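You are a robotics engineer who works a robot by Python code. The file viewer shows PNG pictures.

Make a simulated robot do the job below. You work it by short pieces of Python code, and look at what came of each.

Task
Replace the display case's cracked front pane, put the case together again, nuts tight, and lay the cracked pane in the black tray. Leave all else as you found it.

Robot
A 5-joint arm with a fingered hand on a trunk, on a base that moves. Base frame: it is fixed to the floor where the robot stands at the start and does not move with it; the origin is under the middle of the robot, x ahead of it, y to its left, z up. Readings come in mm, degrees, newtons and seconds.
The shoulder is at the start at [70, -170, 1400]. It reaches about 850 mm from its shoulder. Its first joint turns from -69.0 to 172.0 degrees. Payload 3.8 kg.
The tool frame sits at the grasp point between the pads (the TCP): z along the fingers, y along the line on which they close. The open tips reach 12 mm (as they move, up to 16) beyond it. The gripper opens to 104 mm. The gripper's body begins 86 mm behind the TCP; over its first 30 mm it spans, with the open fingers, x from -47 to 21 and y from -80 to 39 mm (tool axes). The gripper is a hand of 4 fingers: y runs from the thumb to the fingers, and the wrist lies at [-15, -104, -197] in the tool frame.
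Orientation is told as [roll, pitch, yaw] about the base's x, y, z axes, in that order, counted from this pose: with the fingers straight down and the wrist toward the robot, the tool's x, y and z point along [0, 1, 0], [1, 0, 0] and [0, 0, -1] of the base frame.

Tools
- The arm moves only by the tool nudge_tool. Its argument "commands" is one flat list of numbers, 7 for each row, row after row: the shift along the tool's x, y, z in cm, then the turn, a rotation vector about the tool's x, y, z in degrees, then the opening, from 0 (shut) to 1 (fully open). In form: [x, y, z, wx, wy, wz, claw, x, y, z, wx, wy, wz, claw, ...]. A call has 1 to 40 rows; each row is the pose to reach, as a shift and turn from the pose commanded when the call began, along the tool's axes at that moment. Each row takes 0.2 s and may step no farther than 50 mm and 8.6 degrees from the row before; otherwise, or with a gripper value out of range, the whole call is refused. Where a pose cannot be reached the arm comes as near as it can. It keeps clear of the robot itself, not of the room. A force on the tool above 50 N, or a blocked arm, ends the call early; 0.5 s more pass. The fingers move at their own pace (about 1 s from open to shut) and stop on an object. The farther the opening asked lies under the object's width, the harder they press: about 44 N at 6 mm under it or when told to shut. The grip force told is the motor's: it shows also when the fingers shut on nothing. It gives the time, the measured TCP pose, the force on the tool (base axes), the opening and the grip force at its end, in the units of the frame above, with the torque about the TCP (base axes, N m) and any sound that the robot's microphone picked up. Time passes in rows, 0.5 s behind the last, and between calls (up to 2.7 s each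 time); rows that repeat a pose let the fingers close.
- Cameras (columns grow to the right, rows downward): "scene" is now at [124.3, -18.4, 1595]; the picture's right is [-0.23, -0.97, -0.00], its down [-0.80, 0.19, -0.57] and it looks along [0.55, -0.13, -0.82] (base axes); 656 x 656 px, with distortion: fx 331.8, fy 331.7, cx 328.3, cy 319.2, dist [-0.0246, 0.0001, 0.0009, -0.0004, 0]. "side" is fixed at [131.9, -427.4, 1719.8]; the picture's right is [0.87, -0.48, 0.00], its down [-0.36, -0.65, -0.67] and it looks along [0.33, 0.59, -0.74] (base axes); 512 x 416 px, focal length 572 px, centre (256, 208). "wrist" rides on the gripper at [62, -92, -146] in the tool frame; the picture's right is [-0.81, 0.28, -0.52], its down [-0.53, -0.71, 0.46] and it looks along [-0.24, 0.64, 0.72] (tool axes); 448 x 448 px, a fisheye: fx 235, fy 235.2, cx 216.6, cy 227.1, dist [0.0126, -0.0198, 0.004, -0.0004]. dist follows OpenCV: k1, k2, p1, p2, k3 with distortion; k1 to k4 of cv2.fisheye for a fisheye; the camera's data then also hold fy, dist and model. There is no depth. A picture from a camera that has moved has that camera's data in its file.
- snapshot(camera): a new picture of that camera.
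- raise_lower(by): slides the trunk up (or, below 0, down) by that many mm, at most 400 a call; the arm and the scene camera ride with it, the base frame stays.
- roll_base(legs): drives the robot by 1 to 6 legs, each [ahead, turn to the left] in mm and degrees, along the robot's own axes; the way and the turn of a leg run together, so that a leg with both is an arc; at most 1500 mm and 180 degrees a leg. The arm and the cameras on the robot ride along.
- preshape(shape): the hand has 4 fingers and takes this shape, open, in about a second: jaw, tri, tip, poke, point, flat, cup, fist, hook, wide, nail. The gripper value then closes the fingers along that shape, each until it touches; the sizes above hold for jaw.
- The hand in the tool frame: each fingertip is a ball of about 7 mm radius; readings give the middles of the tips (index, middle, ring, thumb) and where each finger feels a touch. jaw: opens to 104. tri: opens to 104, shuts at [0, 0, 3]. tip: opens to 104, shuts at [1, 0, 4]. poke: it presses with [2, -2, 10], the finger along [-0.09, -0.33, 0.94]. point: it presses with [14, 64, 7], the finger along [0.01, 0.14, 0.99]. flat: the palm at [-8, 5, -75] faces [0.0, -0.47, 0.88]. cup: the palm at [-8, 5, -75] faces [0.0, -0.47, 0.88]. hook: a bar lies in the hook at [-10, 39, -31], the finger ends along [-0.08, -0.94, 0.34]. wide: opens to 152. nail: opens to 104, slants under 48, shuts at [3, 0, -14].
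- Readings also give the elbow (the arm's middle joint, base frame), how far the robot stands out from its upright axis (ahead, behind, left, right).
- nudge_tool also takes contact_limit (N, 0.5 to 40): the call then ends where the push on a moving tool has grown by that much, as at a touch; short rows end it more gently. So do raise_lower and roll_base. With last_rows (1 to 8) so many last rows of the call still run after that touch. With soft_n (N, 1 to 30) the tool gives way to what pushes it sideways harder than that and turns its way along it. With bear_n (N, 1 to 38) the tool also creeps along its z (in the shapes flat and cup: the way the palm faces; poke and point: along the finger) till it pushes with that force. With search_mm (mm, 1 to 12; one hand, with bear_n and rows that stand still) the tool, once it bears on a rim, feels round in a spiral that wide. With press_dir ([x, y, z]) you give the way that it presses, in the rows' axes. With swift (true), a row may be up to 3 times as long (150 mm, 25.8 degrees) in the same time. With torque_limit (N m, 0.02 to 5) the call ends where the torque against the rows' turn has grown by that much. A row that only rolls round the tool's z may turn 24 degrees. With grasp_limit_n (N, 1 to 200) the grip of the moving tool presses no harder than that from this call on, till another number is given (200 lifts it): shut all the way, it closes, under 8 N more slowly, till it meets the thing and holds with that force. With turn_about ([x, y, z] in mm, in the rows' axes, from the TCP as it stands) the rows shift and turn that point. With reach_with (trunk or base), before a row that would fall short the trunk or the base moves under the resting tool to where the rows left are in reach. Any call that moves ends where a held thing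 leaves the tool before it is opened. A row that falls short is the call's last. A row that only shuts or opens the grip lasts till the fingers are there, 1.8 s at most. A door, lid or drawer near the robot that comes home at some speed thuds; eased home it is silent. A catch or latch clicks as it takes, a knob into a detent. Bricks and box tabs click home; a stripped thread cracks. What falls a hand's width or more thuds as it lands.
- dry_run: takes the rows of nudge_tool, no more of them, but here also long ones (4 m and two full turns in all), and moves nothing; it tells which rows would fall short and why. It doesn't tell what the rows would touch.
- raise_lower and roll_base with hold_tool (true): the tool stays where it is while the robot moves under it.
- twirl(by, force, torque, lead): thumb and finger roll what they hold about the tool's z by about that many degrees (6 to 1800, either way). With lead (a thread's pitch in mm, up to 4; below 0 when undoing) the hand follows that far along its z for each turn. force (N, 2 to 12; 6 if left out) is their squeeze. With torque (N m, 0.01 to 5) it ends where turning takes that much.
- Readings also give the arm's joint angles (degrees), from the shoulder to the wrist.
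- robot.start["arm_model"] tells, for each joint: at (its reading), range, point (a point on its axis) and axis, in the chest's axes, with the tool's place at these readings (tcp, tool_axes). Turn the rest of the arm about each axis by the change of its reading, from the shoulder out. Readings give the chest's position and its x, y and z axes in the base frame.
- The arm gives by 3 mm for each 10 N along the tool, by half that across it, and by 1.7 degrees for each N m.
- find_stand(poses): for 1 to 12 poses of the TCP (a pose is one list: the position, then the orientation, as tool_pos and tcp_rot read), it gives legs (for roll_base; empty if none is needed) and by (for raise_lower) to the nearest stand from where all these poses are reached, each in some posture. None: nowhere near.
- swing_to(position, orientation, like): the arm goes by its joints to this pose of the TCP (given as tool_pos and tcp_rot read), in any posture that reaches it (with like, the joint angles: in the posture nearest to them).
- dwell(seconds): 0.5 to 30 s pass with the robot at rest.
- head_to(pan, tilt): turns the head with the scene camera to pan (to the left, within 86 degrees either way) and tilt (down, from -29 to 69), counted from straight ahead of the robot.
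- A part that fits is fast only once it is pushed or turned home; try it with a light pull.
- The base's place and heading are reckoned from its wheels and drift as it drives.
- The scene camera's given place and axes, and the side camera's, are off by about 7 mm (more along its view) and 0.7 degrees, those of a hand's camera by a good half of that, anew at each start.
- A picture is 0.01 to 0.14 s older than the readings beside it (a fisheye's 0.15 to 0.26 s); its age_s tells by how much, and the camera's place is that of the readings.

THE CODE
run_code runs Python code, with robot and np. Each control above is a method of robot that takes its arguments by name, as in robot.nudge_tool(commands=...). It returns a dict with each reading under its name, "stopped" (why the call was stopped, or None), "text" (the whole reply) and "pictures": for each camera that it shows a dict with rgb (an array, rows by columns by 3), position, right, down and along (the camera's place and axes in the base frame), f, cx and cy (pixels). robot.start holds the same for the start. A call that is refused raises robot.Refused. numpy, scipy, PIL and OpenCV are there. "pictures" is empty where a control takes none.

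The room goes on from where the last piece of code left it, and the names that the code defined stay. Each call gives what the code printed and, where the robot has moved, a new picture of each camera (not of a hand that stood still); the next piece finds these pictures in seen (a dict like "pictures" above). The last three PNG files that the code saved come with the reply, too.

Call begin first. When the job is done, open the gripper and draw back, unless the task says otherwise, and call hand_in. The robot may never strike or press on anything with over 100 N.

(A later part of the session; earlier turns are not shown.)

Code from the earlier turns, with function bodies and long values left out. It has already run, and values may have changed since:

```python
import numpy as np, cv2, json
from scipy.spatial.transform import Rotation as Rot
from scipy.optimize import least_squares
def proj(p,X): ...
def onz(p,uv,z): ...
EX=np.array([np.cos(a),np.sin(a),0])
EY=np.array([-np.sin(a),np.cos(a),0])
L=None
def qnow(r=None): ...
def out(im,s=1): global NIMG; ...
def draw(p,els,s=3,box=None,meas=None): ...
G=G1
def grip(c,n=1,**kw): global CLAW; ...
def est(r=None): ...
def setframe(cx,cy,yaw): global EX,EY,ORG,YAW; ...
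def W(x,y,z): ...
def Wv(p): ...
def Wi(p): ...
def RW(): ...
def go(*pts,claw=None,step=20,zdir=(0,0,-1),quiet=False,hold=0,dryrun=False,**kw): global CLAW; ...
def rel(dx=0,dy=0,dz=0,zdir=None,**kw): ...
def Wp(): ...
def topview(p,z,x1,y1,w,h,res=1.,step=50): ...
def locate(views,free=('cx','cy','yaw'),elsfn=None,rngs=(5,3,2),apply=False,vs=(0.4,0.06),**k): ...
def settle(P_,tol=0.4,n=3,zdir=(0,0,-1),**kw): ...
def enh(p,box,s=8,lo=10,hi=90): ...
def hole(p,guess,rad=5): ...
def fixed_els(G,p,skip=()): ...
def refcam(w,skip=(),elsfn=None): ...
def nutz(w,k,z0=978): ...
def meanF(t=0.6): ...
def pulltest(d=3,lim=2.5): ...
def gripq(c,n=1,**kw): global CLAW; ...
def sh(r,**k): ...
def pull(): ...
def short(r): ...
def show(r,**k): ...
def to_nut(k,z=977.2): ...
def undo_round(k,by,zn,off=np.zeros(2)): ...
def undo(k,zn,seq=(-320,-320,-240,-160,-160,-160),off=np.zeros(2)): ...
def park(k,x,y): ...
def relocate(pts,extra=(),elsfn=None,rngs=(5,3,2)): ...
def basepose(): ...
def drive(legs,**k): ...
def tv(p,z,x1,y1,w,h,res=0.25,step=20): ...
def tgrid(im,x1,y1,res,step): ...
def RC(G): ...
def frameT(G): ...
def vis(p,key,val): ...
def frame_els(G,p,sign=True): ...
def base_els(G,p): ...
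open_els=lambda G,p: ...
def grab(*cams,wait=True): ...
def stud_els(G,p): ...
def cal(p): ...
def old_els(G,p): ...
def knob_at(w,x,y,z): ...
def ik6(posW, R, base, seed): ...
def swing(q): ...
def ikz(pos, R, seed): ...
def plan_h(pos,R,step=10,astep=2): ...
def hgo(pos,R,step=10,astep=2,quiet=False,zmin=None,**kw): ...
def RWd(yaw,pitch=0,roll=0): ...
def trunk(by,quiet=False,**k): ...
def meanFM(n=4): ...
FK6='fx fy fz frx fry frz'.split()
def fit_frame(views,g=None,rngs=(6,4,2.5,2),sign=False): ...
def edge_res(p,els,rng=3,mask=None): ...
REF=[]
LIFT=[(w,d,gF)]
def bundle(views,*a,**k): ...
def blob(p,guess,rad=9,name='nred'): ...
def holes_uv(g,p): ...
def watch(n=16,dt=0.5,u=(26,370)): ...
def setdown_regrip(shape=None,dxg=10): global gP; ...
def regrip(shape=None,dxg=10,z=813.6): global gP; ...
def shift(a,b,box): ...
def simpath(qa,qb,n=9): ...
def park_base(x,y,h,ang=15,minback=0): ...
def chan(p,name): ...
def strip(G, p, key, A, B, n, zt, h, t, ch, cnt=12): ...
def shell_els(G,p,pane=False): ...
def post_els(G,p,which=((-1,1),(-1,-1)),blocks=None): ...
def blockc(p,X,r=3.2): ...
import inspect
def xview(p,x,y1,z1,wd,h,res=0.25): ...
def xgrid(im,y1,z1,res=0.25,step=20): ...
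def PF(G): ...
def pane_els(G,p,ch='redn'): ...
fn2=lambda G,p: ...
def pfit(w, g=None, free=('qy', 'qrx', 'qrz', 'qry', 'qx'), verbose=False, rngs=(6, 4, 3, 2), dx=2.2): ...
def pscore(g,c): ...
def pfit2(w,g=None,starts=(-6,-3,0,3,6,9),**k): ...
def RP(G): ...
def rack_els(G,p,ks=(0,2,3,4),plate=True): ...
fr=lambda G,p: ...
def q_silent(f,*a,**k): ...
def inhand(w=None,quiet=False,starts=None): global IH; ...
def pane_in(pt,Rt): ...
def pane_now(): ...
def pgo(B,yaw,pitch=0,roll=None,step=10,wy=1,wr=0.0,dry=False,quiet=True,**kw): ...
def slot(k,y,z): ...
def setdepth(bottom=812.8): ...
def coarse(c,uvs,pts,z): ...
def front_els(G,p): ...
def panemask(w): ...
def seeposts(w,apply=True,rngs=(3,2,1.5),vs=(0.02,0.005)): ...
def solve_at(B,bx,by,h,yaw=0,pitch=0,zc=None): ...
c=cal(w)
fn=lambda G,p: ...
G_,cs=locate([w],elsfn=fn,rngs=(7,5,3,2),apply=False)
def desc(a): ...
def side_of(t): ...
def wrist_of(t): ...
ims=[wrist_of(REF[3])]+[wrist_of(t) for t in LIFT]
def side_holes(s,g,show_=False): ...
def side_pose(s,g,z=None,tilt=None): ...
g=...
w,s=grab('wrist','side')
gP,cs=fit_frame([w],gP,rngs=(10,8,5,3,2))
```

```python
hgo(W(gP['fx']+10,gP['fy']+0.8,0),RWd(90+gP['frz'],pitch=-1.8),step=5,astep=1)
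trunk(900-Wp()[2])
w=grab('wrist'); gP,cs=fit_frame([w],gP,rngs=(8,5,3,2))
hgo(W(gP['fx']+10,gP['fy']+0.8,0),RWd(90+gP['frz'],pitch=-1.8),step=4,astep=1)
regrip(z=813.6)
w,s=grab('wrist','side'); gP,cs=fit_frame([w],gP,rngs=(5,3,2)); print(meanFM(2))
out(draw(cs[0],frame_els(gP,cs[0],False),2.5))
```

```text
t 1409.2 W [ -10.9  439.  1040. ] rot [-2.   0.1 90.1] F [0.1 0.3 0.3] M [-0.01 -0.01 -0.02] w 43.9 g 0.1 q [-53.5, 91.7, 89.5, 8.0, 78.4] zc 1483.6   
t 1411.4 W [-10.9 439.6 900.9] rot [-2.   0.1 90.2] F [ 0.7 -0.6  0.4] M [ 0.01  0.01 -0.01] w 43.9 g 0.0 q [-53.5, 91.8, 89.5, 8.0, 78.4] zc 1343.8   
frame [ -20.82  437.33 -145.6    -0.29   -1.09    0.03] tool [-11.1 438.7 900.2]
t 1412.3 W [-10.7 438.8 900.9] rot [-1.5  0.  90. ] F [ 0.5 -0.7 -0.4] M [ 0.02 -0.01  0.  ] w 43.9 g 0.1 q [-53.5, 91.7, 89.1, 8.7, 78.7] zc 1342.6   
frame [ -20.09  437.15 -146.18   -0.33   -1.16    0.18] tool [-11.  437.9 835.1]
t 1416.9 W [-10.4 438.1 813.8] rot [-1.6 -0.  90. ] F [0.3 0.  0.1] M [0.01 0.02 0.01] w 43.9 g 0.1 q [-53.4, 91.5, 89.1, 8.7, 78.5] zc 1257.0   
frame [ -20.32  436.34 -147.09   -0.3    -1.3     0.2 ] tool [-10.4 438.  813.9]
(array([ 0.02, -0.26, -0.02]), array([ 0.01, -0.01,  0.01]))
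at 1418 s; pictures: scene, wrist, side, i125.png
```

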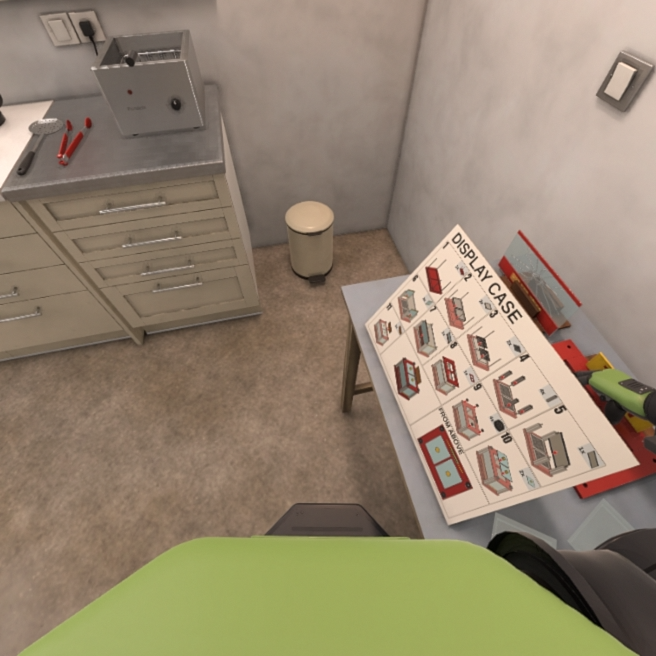

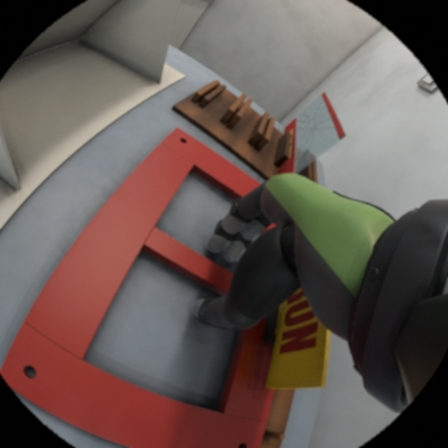

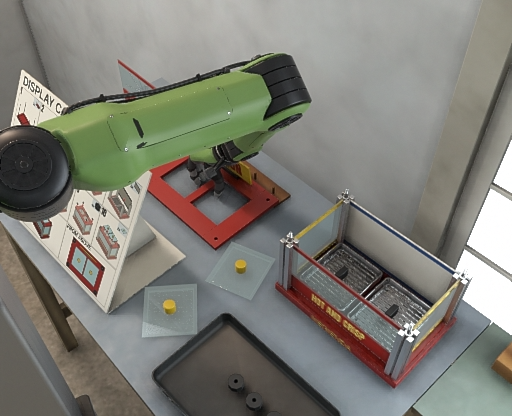

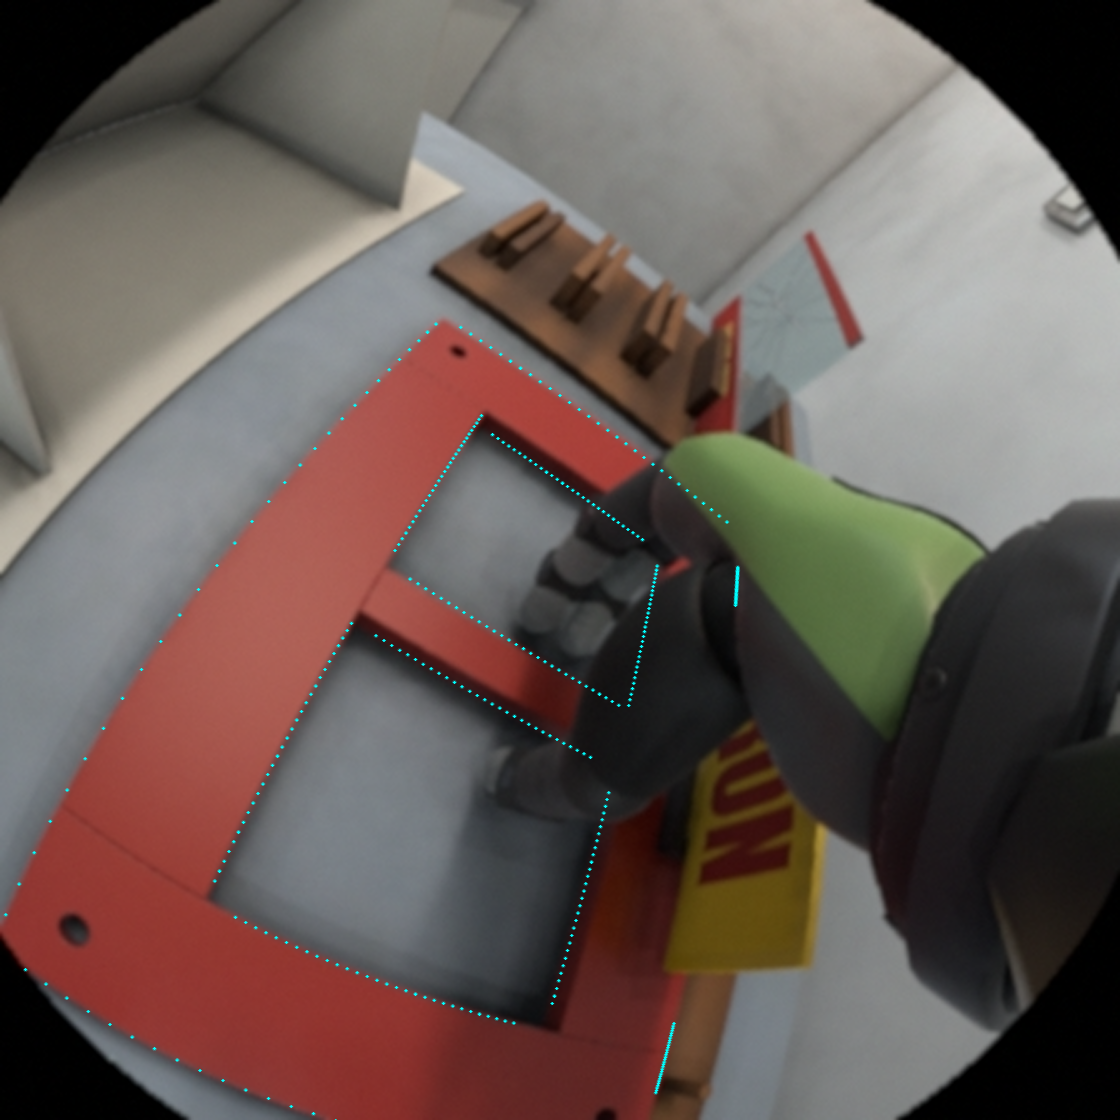

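```python
gripq(0.27); grip(0.0,grasp_limit_n=200); print(L['fingertips'],L.get('touch'))
w=grab('wrist'); gH,cs=fit_frame([w],gP,rngs=(8,5,3,2))
trunk(10,contact_limit=10)
w=grab('wrist'); gH['fz']+=10; gH,cs=fit_frame([w],gH,rngs=(8,5,3,2)); print(L['fingertips'],L.get('touch'),Wv(L['mean force']))
out(draw(cs[0],frame_els(gH,cs[0],False),2))
```

```text
t 1421.2 W [ -9.1 438.9 814.1] rot [-1.6 -0.1 90. ] F [0.2 0.8 0.5] M [ 0.   -0.02  0.02] w 9.5 g 43.2 q [-53.3, 91.5, 88.9, 8.9, 78.5] zc 1255.6   {'mean force': [0.08, 0.38, 0.66]}
[[9.1, 13.0, 3.2], [-9.4, 13.8, 4.2], [-25.2, -7.4, -61.4], [-0.2, -13.5, 2.2]] [[9.4, 9.4, 3.2], [-9.3, 8.9, 4.1], None, [-0.2, -8.7, 2.1]]
frame [ -20.03  437.32 -146.33   -0.17   -1.25    0.03] tool [ -9.7 439.  814.1]
t 1422.9 W [-10.1 438.  823.7] rot [-1.5 -0.1 90.1] F [ 0.2  0.4 -2.2] M [ 0.03 -0.02 -0.01] w 9.3 g 43.8 q [-53.4, 91.4, 89.0, 8.8, 78.4] zc 1268.2   
frame [ -19.3   437.45 -136.55   -1.2    -1.16   -0.62] tool [-10.  437.9 823.8]
[[8.1, 13.0, 4.1], [-9.4, 13.8, 4.2], [-25.0, -4.8, -65.5], [-0.2, -13.5, 2.2]] [[7.6, 9.8, 2.8], [-9.2, 9.5, 4.4], None, [-0.5, -10.3, 1.7]] [ 0.13  0.15 -2.52]
at 1423 s; pictures: scene, wrist, side, i126.png
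```

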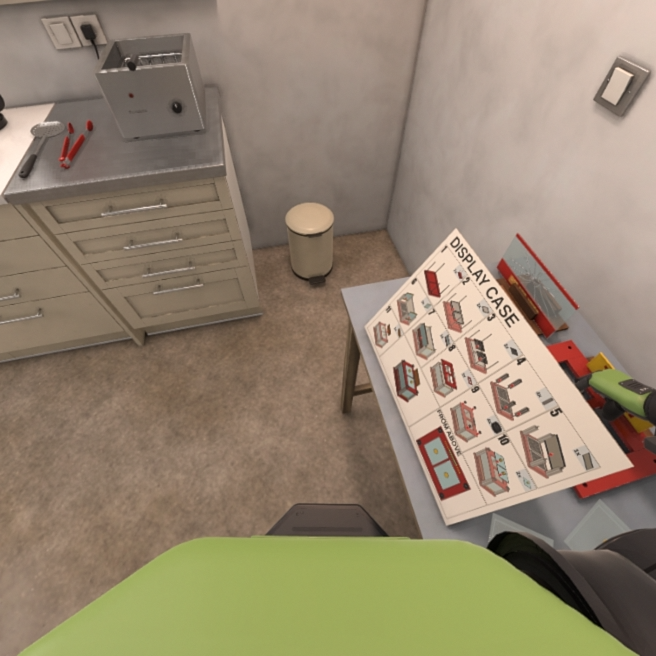

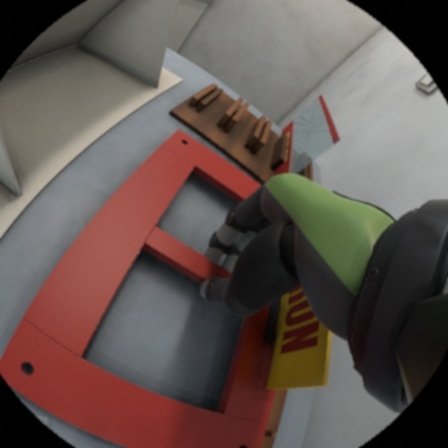

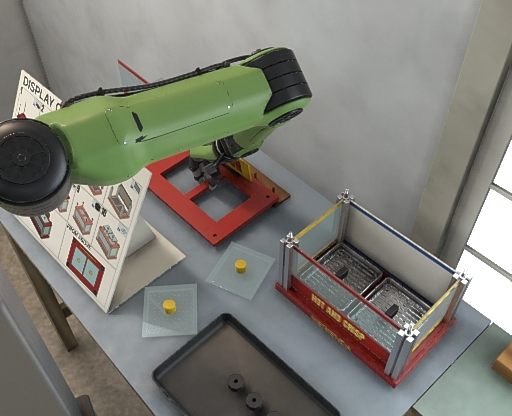

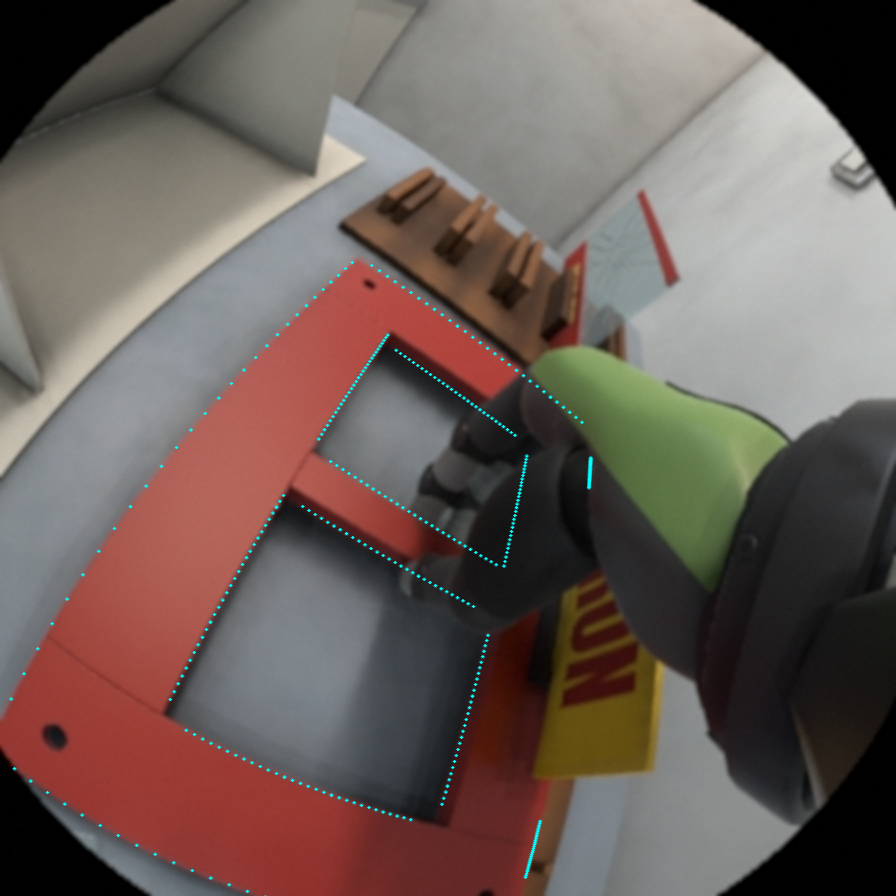

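```python
FH={}
def set_rel(g,tool):
    o,R=frameT(g); pt,Rt=tool; FH['o']=Rt.T@(o-pt); FH['R']=Rt.T@R
def g_of(tool):
    pt,Rt=tool; o=Wi(pt+Rt@FH['o']); e=Rot.from_matrix(RW().T@Rt@FH['R']).as_euler('xyz',degrees=True)
    g=dict(G); g.update(fx=o[0],fy=o[1],fz=o[2]-G['zt'],frx=e[0],fry=e[1],frz=e[2]); return g
def fhand(w,rngs=(12,8,5,3,2),extra=()):
    g,_,_,cs=bundle([w,*extra],g_of(w['tool']),FK6,lambda G,p:frame_els(G,p,False),rngs=rngs,vs=(0.02,0.005),verbose=False)
    set_rel(g,w['tool']); A=RWd(90).T@RW(); e=Rot.from_matrix(A.T@FH['R']).as_euler('xyz',degrees=True)
    print('  frame',np.array([g[k] for k in FK6]).round(2),'| in hand',(A.T@FH['o']).round(1),e.round(1),'w',L['width'],L['grasp_force']); return g,cs
set_rel(gH,w['tool'])
trunk(1483-basepose()[2]); fhand(grab('wrist'))
for h,x,y,yw in [(66,0,290,89),(57,5,175,89.5),(48,9,80,90),(40,10,1,90)]:
    drive([[0,h-basepose()[1]]])
    hgo(W(x,y,0),RWd(yw,pitch=-1.0),zmin=1030,quiet=True)
    w=grab('wrist'); g,cs=fhand(w)
    if L['width']<3 or L['stopped']: break
s=grab('side'); print(basepose(),qnow())
out(draw(cs[0],frame_els(g,cs[0],False),2)); c=cal(s); out(draw(c,frame_els(g,c,False),4,(260,100,512,400)))
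```

```text
t 1426.4 W [  -9.7  438.2 1040. ] rot [-1.8  0.  90.1] F [ 0.5  0.4 -2.1] M [ 0.    0.   -0.01] w 9.2 g 43.7 q [-53.5, 91.5, 89.2, 8.4, 78.2] zc 1483.5   
  frame [-19.55 437.63  80.26  -1.23  -1.46   0.89] | in hand [-10.1  -0.6   4.5] [-1.2  0.4  0.8] w 9.2 43.5
t 1428.4 W [  17.3  343.5 1039.8] rot [-1.8  0.1 81.3] F [-0.5 -0.8 -2.7] M [0.   0.01 0.  ] w 9.0 g 43.5 q [-53.5, 91.5, 89.2, 8.4, 78.2] zc 1482.8   
   base (array([-592.1,  218.4]), np.float64(66.06), np.float64(1483.3))
Traceback (most recent call last):
  File "code136", line 16, in <module>
    hgo(W(x,y,0),RWd(yw,pitch=-1.0),zmin=1030,quiet=True)
    ~~~^^^^^^^^^^^^^^^^^^^^^^^^^^^^^^^^^^^^^^^^^^^^^^^^^^
  File "code58", line 21, in hgo
    if zmin is not None and min(zs)<zmin: raise Exception(f'would sink to {min(zs)}')
                                          ^^^^^^^^^^^^^^^^^^^^^^^^^^^^^^^^^^^^^^^^^^^
Exception: would sink to 1010.7999268693995
at 1428 s; pictures: scene, wrist, side
```

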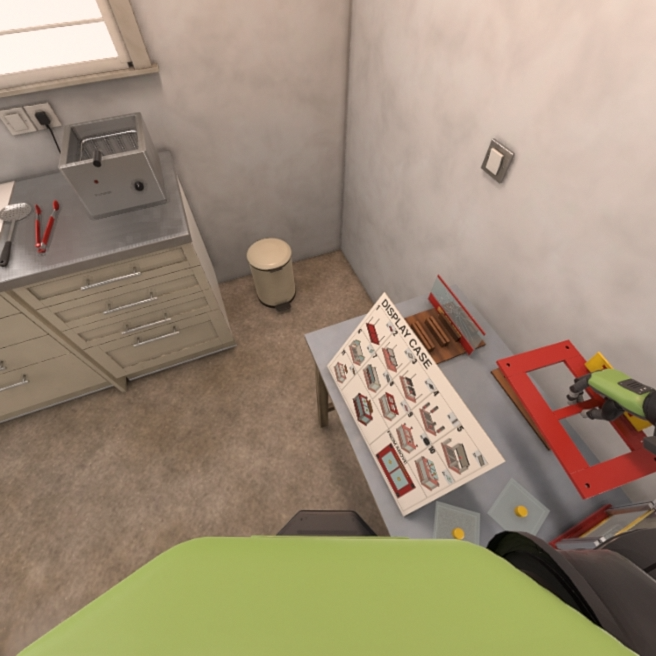

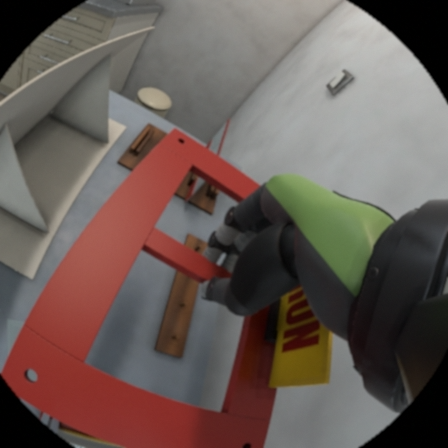

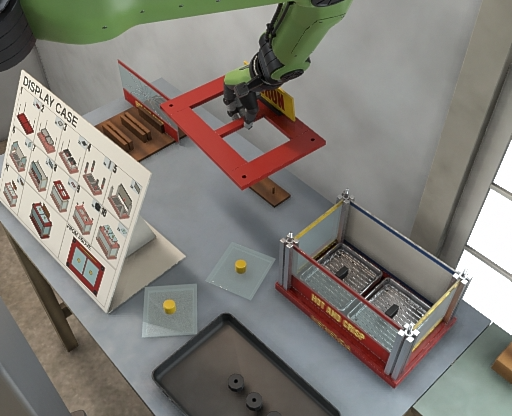

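```python
(bx,by),bh,zc=basepose()
def Rw(yaw,pitch=0,roll=0): return RW().T@RWd(yaw,pitch,roll)
seed=np.r_[qnow(),1400]
for h,x in [(66,0),(57,5),(48,9),(40,10),(38,10)]:
    row=[]
    for y in {66:(290,310,330),57:(175,200,225),48:(80,100,120),40:(0,20),38:(0,)}[h]:
        v,e,Jp,Jr,pts=ik6([x,y,1000],Rw(90,-1.0),(bx,by,h),seed); row.append((y,round(1000+zc-v[5]),round(e,1),v[:5].round().tolist()))
    print(h,row)
```

```text
66 [(290, 1012, np.float64(0.0), [-56.0, 85.0, 84.0, 19.0, 65.0]), (310, 1022, np.float64(0.0), [-56.0, 88.0, 86.0, 17.0, 68.0]), (330, 1033, np.float64(0.0), [-55.0, 91.0, 88.0, 15.0, 71.0])]
57 [(175, 1016, np.float64(0.0), [-58.0, 87.0, 79.0, 29.0, 59.0]), (200, 1024, np.float64(0.0), [-58.0, 89.0, 82.0, 26.0, 61.0]), (225, 1034, np.float64(0.0), [-57.0, 92.0, 85.0, 24.0, 64.0])]
48 [(80, 1040, np.float64(0.0), [-60.0, 92.0, 73.0, 40.0, 56.0]), (100, 1043, np.float64(0.0), [-59.0, 93.0, 76.0, 37.0, 57.0]), (120, 1048, np.float64(0.0), [-58.0, 95.0, 79.0, 34.0, 59.0])]
40 [(0, 1074, np.float64(0.0), [-60.0, 97.0, 67.0, 50.0, 54.0]), (20, 1074, np.float64(0.0), [-59.0, 98.0, 70.0, 47.0, 56.0])]
38 [(0, 1085, np.float64(0.0), [-59.0, 100.0, 69.0, 49.0, 55.0])]
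at 1428 s; pictures: none, as the robot has not moved
```

```python
for h,x,y,yw in [(66,3,335,90),(57,8,230,90),(48,10,110,90),(40,10,1,90)]:
    if abs(h-basepose()[1])>1: drive([[0,h-basepose()[1]]])
    hgo(W(x,y,0),RWd(yw,pitch=-1.0),zmin=1025,quiet=True)
    w=grab('wrist'); g,cs=fhand(w)
    if L['width']<3 or L['stopped']: break
s=grab('side'); print(basepose(),qnow())
out(draw(cs[0],frame_els(g,cs[0],False),2)); c=cal(s); out(draw(c,frame_els(g,c,False),4,(260,100,512,400)))
```

```text
frame [ -7.64 335.56  76.71  -1.32  -0.78   0.81] | in hand [-9.9 -0.6  4.4] [-1.4  0.5  0.9] w 9.5 44.3
t 1431.8 W [  13.7  239.3 1036.2] rot [-1.2 -0.2 80.9] F [ 0.6 -0.2 -2. ] M [-0.02  0.01  0.01] w 9.5 g 43.8 q [-54.7, 91.2, 87.7, 15.5, 71.1] zc 1483.6   
   base (array([-593.3,  218.2]), np.float64(56.96), np.float64(1483.7))
  frame [ -1.58 228.78  78.8   -1.59   1.27   0.26] | in hand [-10.   -0.6   4.7] [-1.5  2.3  0.5] w 9.0 44.2
t 1435.1 W [   1.5  134.3 1040.3] rot [-1.   0.  80.7] F [ 0.3 -0.1 -2.7] M [ 0.04 -0.01  0.01] w 8.9 g 44.0 q [-56.4, 92.6, 84.7, 23.6, 65.0] zc 1486.2   
   base (array([-594. ,  217.1]), np.float64(47.9), np.float64(1486.2))
  frame [  2.02 109.52  90.47  -1.29   0.29  -0.42] | in hand [-10.   -0.6   4.6] [-1.4  1.3 -0.3] w 8.9 44.2
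t 1438.5 W [  -8.6   27.8 1050.8] rot [-1. -0. 82.] F [ 0.6  0.2 -3.1] M [-0.01 -0.04  0.  ] w 8.9 g 43.5 q [-58.3, 94.3, 77.2, 36.0, 58.6] zc 1485.2   
   base (array([-592.6,  217.4]), np.float64(40.01), np.float64(1485.9))
  frame [ -0.27   1.53 117.13  -1.2    0.3   -0.46] | in hand [-9.9 -0.9  4.3] [-1.3  1.5 -0.2] w 8.8 43.8
(array([-593. ,  218.9]), np.float64(40.0), np.float64(1486.4)) [-59.6  97.2  67.7  49.3  54.3]
at 1441 s; pictures: scene, wrist, side, i127.png, i128.png
```

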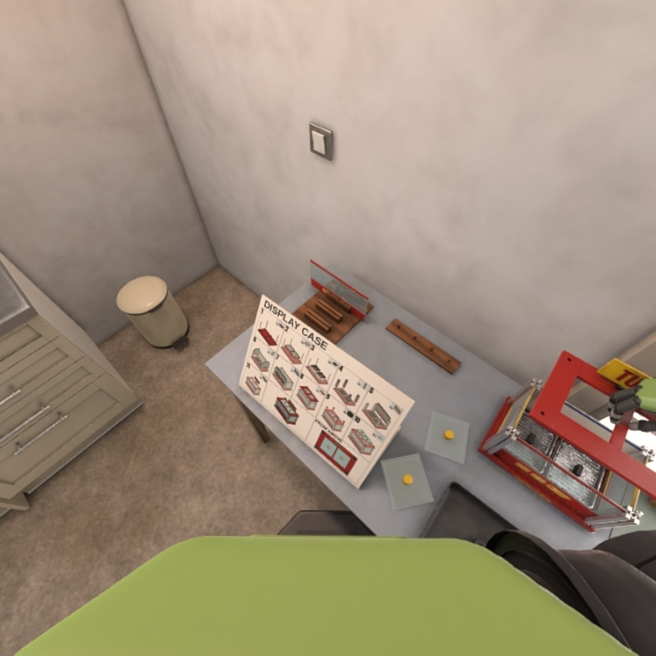

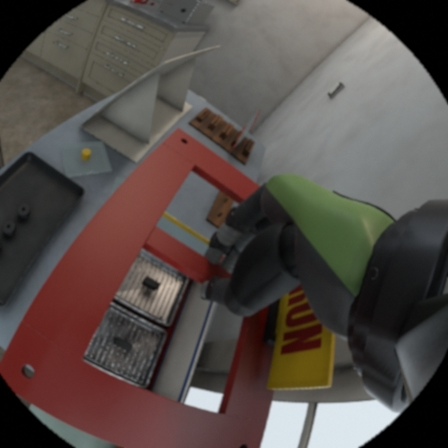

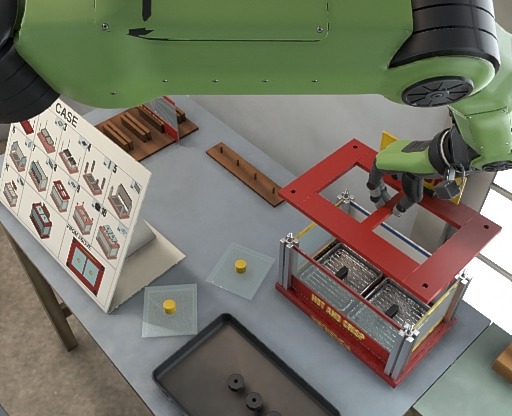

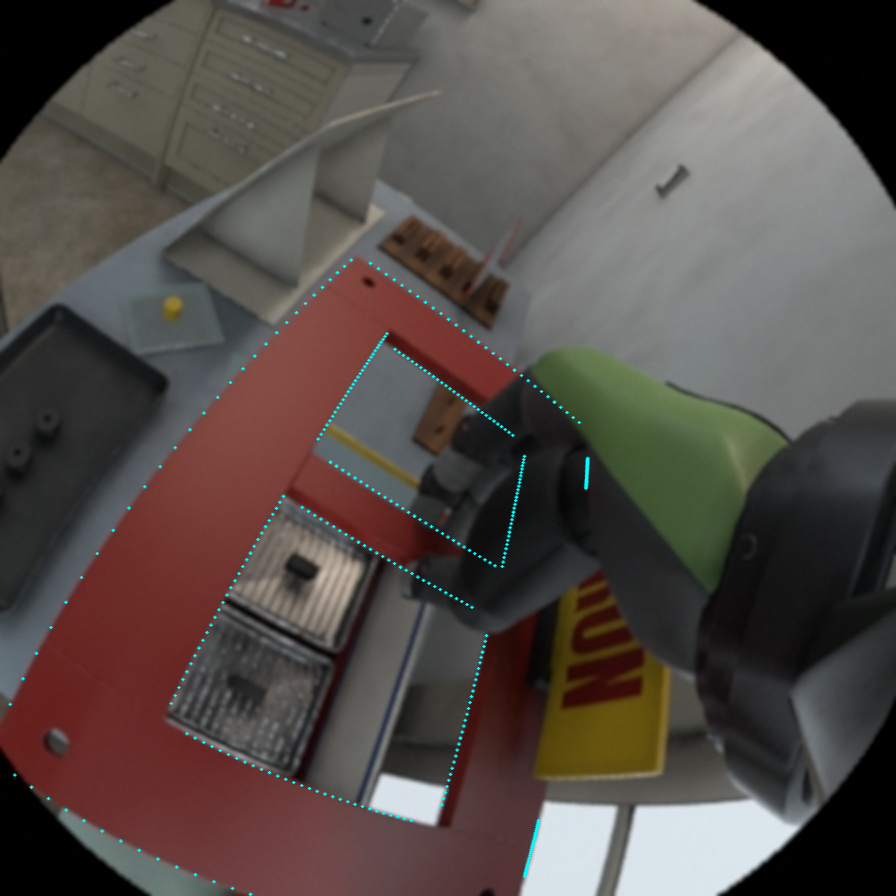

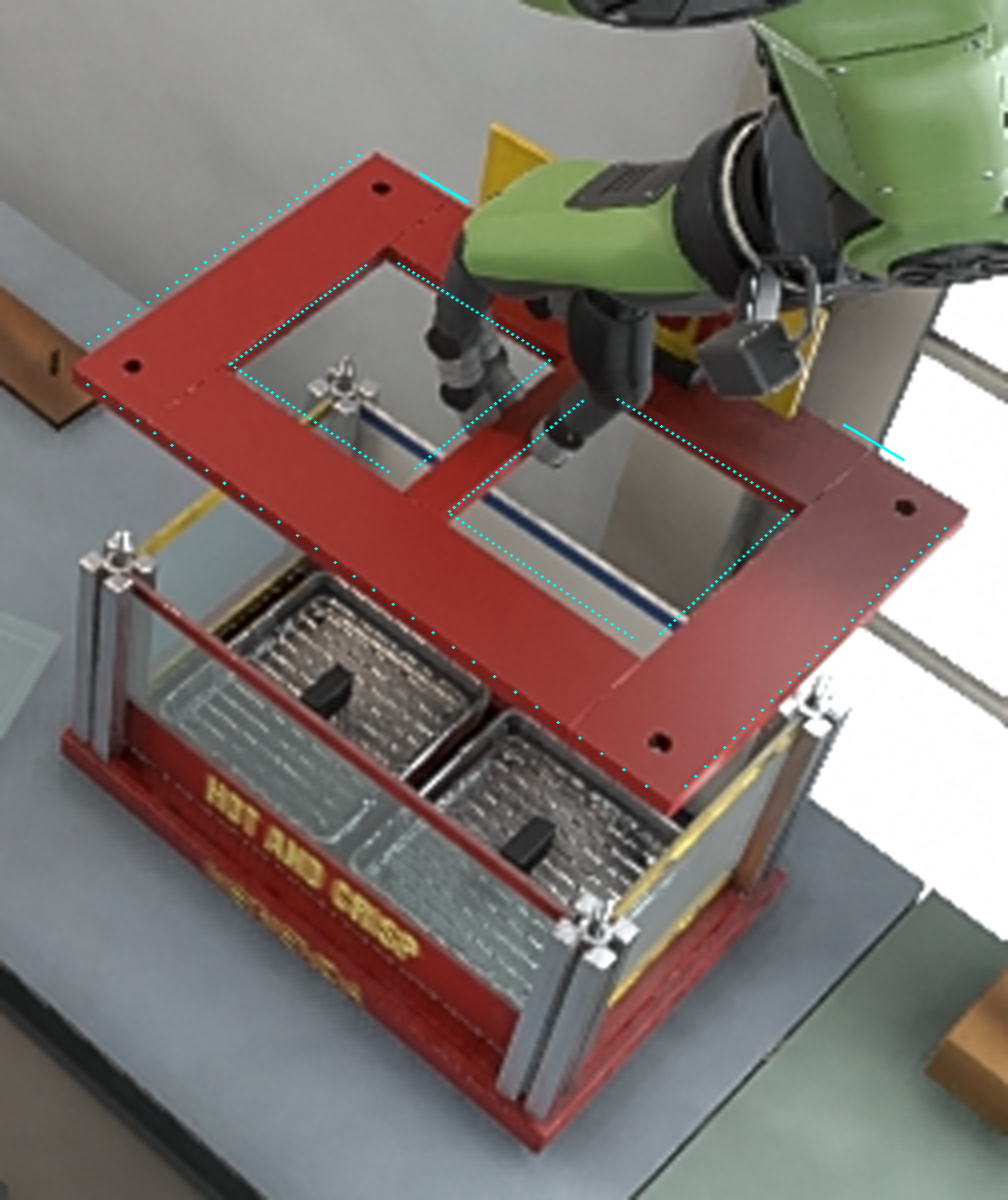

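```python
gL=LIFT[0][2]
def side_fit(s,g,free=('fx','fy','frz'),rngs=(6,4,2.5,2)):
    s.pop('flags',None); s['memo']={}
    g2=dict(g); g2.update(cx=G['cx'],cy=G['cy'],yaw=G['yaw'])
    g2,_,_,cs=bundle([s],g2,free,lambda G,p:frame_els(G,p,False),rngs=rngs,vs=(0.005,0.001),verbose=False); return g2,cs[0]
def dark_holes(s,g):
    c=cal(s); o,R=frameT(g); U=[]
    for x,y in ((-75,-125),(-75,125),(75,-125),(75,125)): U.append(blob(c,proj(c,o+R@np.array([x,y,0])),4))
    return np.array([Wi(onz(c,u,(o+R@np.array([x,y,0]))[2]))[:2]-[x,y] for u,(x,y) in zip(U,((-75,-125),(-75,125),(75,-125),(75,125)))])
z0=dict(G); z0.update(fx=0,fy=0,fz=0,frx=0,fry=0,frz=0)
for r in REF[2:]:
    g0=dict(gL); g0.update(fx=0,fy=0,fz=0,frx=0,fry=0,frz=0)
    gw,_,_,_=bundle([r[0]],g0,FK6,lambda G,p:frame_els(G,p,False),rngs=(5,3,2),vs=(0.02,0.005),verbose=False)
    gs,_=side_fit(r[1],z0)
    print('seated wrist',np.round([gw[k] for k in FK6],2),'side',np.round([gs[k] for k in ('fx','fy','frz')],2))
for t in LIFT:
    gw,_,_,_=bundle([wrist_of(t)],t[2],FK6,lambda G,p:frame_els(G,p,False),rngs=(5,3,2),vs=(0.02,0.005),verbose=False)
    g1=dict(gw); g1['fry']-=1.2; gs,_=side_fit(side_of(t),g1)
    print('lift wrist',np.round([gw[k] for k in FK6],2),'side',np.round([gs[k] for k in ('fx','fy','frz')],2),dark_holes(side_of(t),gs).round(1).tolist())
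trunk(-76)
w,s=grab('wrist','side'); g,cs=fhand(w); g1=dict(g); g1['fry']-=1.2; gs,c=side_fit(s,g1,rngs=(8,6,4,2.5,2))
print('side',np.round([gs[k] for k in ('fx','fy','frz')],2),dark_holes(s,gs).round(1).tolist())
out(draw(c,frame_els(gs,c,False),4,(260,130,512,400)))
```

```text
seated wrist [ 1.17 -0.86 -0.25 -0.02  1.32 -0.19] side [-0.   -1.05 -0.25]
seated wrist [ 0.86 -0.19 -0.13  0.01  1.3  -0.07] side [ 0.02 -1.04 -0.26]
seated wrist [ 0.32 -0.59 -0.19 -0.01  1.37  0.01] side [-0.26 -1.2  -0.16]
lift wrist [ 0.87 -0.98 12.9  -0.32  0.05  0.16] side [ 0.51 -0.76 -0.17] [[-0.6, -1.0], [-0.1, -1.4], [-1.1, -0.9], [0.3, -0.7]]
lift wrist [-0.24 -0.59 17.71 -0.33 -0.17  0.16] side [-1.23 -1.14 -0.15] [[-2.0, -1.3], [-1.8, -2.5], [-3.0, -1.1], [-1.7, -1.4]]
lift wrist [ 0.12 -1.18 23.35 -0.2  -0.74 -0.3 ] side [-1.76 -1.92 -0.43] [[-1.6, -0.9], [-0.1, -2.1], [-3.7, -2.0], [-1.6, -3.1]]
lift wrist [ 1.19 -0.92 29.48 -0.56 -0.45 -1.03] side [ 1.81 -1.24 -0.54] [[0.5, -0.1], [2.4, -0.6], [-1.7, -1.9], [0.2, -3.1]]
lift wrist [ 2.1  -0.54 44.13 -0.07  1.7   0.08] side [ 1.37 -1.41 -0.06] [[0.9, -1.4], [1.4, -2.1], [0.5, -1.2], [1.1, -1.6]]
t 1442.4 W [   9.8    2.3 1002.1] rot [-1.1 -0.2 89.9] F [-0.2  0.4 -2.1] M [0.03 0.   0.01] w 8.8 g 44.0 q [-59.6, 97.2, 67.5, 49.6, 54.3] zc 1411.4   
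  frame [-0.55  2.32 41.4  -1.29  0.59 -0.29] | in hand [-9.8 -0.4  4.1] [-1.5  1.7 -0.2] w 8.8 43.8
side [-4.18 -2.06 -1.02] [[-6.7, -0.2], [-2.2, -1.7], [-7.9, -3.2], [-3.1, -4.0]]
at 1443 s; pictures: scene, wrist, side, i129.png
```

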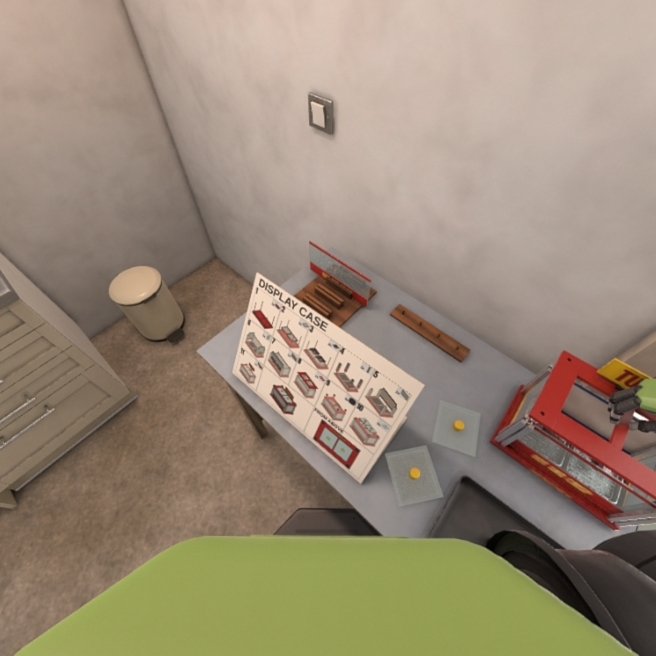

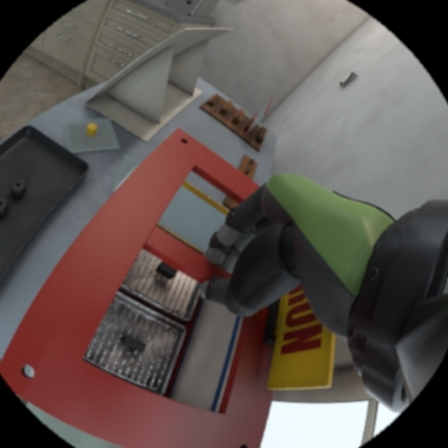

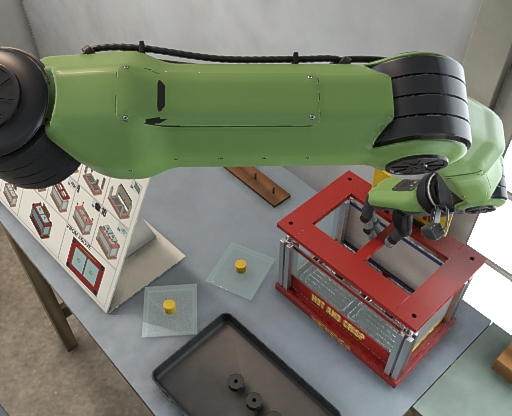

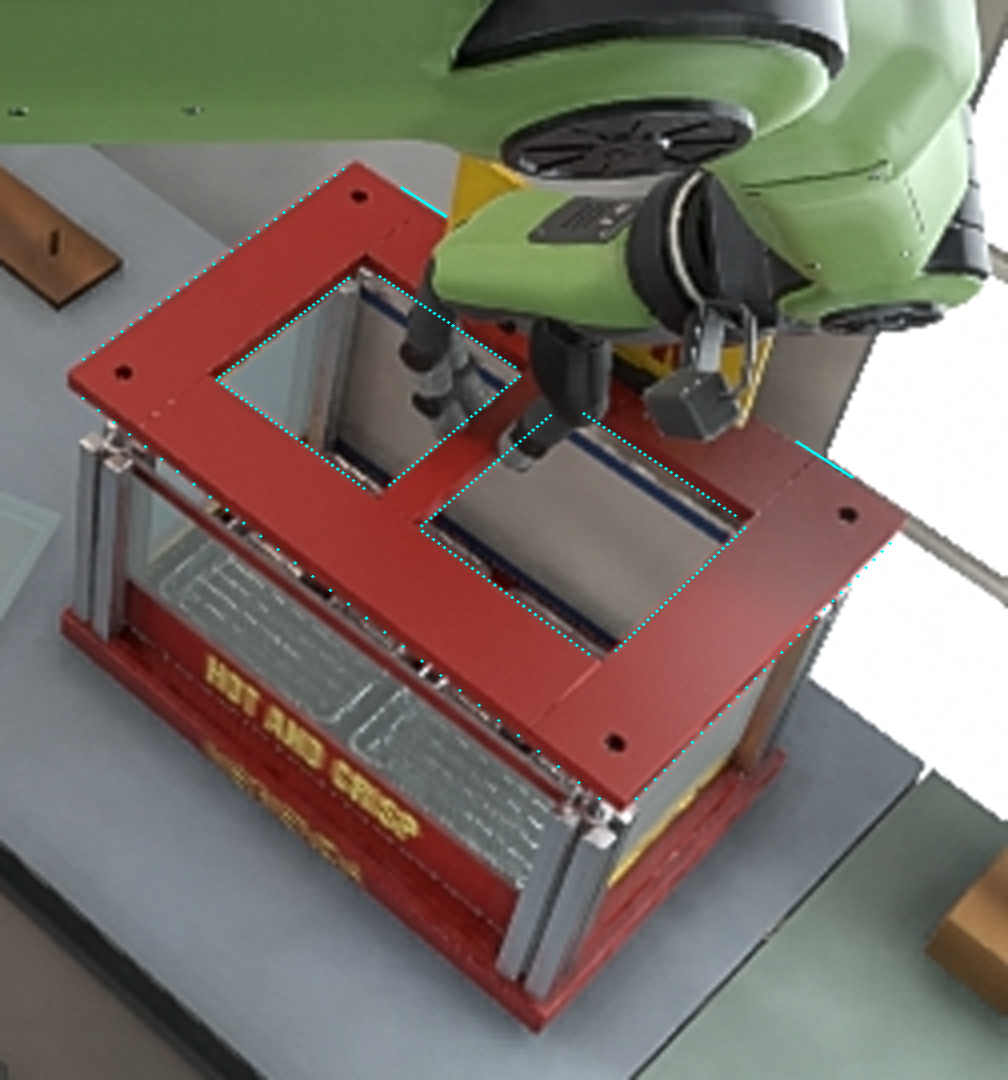

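```python
SB=np.array([0,-1.05,-0.23])
def fmeas(fz=None,tilt=None):
    w,s=grab('wrist','side'); g,cs=fhand(w,rngs=(8,5,3,2)); g1=dict(g); g1['fry']-=1.25
    if fz is not None: g1['fz']=fz
    if tilt is not None: g1['frx'],g1['fry']=tilt
    g1.update(fx=0,fy=-1,frz=g['frz']-0.6)
    gs,c=side_fit(s,g1,rngs=(8,6,4,2.5,2)); e=np.array([gs[k] for k in ('fx','fy','frz')])-SB
    print('  => err x,y,yaw',e.round(2),'fz %.1f tilt %.2f %.2f'%(g1['fz'],g1['frx'],g1['fry']),'holes',(dark_holes(s,gs)-[-0.4,-1.0]).round(1).tolist(),'F',Wv(L['mean force']).round(1))
    return dict(e=e,g=g1,gs=gs,w=w,s=s,c=c)
def fgo(m,fz=None,level=True,gain=1.0,**kw):
    g=m['g']; e=m['e']*gain; pe,Re=est(); o=pe+Re@FH['o']
    dR=RW()@Rot.from_euler('xyz',[-g['frx']*level,-g['fry']*level,-e[2]],degrees=True).as_matrix()@RW().T
    pt=o+dR@(pe-o)-e[0]*EX-e[1]*EY
    way,q,st=plan_h(pt,dR@Re,4,1); dz=way[-1][0][2]-st[0][2]; want=(0 if fz is None else fz-g['fz'])+pt[2]-pe[2]
    by=want-dz; z_goal=pe[2]+want
    if by>1: trunk(by,quiet=True)
    hgo(pt,dR@Re,step=4,astep=1,quiet=True,**kw)
    by=z_goal-Wp()[2]
    if abs(by)>0.8: trunk(by,quiet=True,contact_limit=3)
m=dict(e=np.array([gs['fx'],gs['fy'],gs['frz']])-SB,g=g1)
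fgo(m,fz=32); m=fmeas()
fgo(m,fz=28); m=fmeas()
out(draw(m['c'],frame_els(m['gs'],m['c'],False),4,(260,130,512,400))); out(m['w']['rgb'][330:420,0:90],8)
```

```text
frame [ 2.91  2.05 31.   -0.27  1.42  1.32] | in hand [-9.7 -0.6  4.1] [-1.5  1.7  0.7] w 8.9 44.1
  => err x,y,yaw [ 0.33 -0.3   0.89] fz 31.0 tilt -0.27 0.17 holes [[2.5, -0.9], [-0.8, -1.8], [0.7, 0.7], [19.3, 20.3]] F [-0.1  0.4 -2.4]
  frame [ 3.68  2.74 29.2  -0.08  1.04  0.86] | in hand [-9.6 -0.8  4.2] [-1.5  1.8  0.7] w 8.9 44.1
  => err x,y,yaw [0.53 0.13 0.45] fz 29.2 tilt -0.08 -0.21 holes [[0.9, -0.1], [0.3, -0.7], [-0.3, 0.7], [19.6, 16.7]] F [-0.   0.2 -2.5]
at 1447 s; pictures: scene, wrist, side, i130.png, i131.png
```

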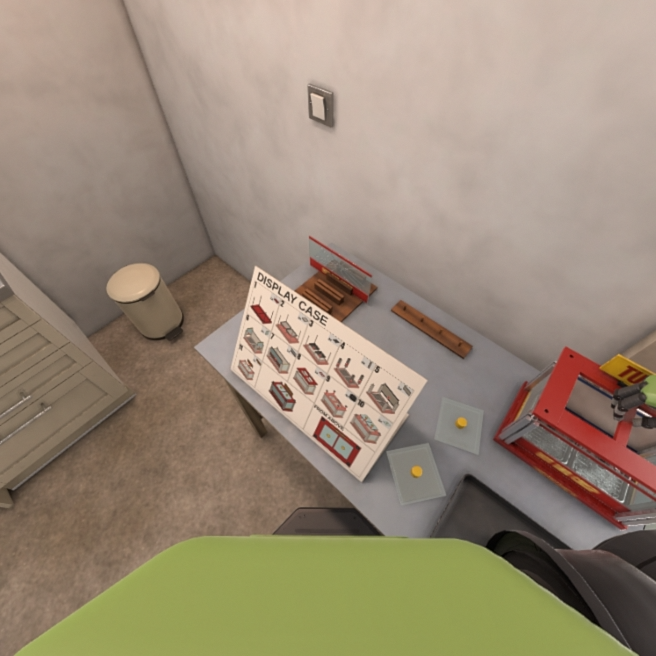

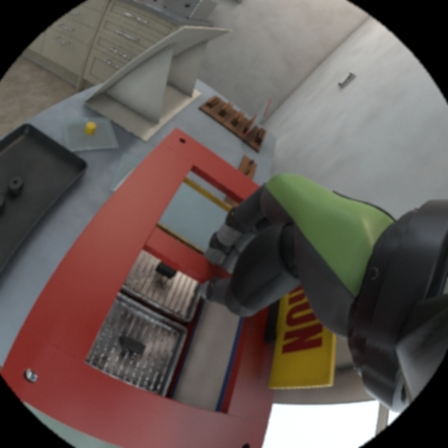

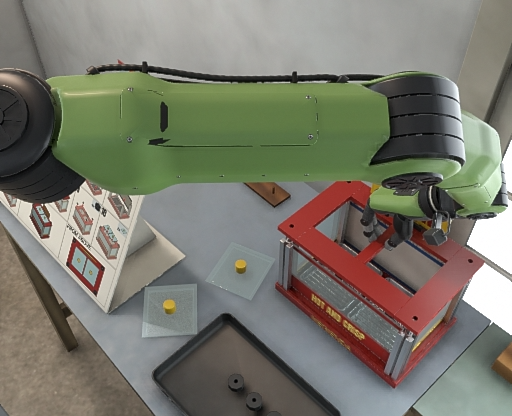

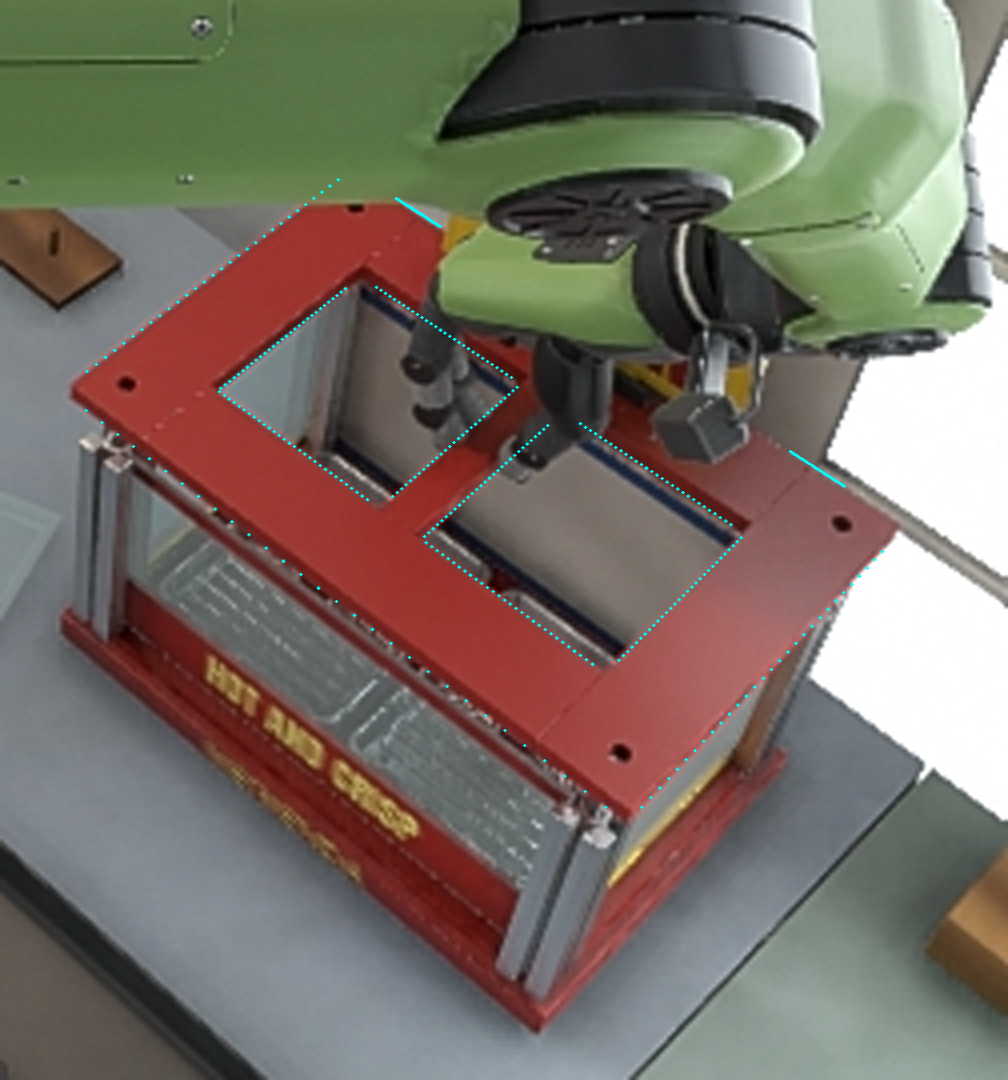

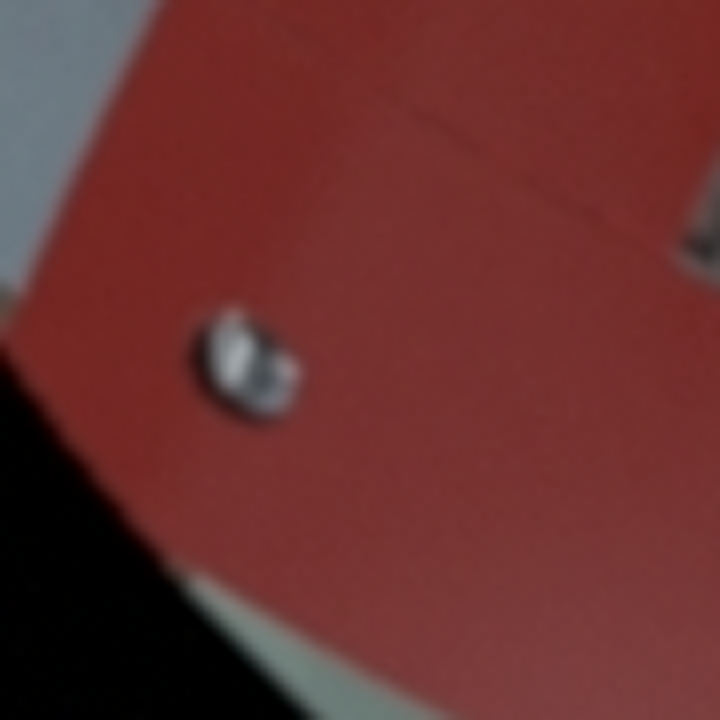

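```python
trunk(-17,contact_limit=3)
m=fmeas()
out(m['s']['rgb'][150:400,260:512],4); out(m['w']['rgb'][100:448,0:300],2.5)
```

```text
t 1448.4 W [ 13.5   3.7 982.5] rot [-0.5 -1.6 90.2] F [-0.8  0.5  1.5] M [-0.06 -0.02  0.03] w 9.0 g 43.8 q [-58.7, 97.3, 66.1, 52.4, 54.9] zc 1382.2 STOP: the force on the tool changed by as much as was asked; the c 
  frame [ 3.48  1.5  22.24 -0.02  0.98  1.73] | in hand [-9.7 -1.3  5. ] [-1.5  1.6  1.6] w 9.2 44.3
  => err x,y,yaw [ 0.17 -0.89  1.36] fz 22.2 tilt -0.02 -0.27 holes [[2.7, -1.8], [-1.6, -3.2], [0.4, 0.9], [13.9, 18.8]] F [-0.2  0.3 -1.6]
at 1449 s; pictures: scene, wrist, side, i132.png, i133.png
```

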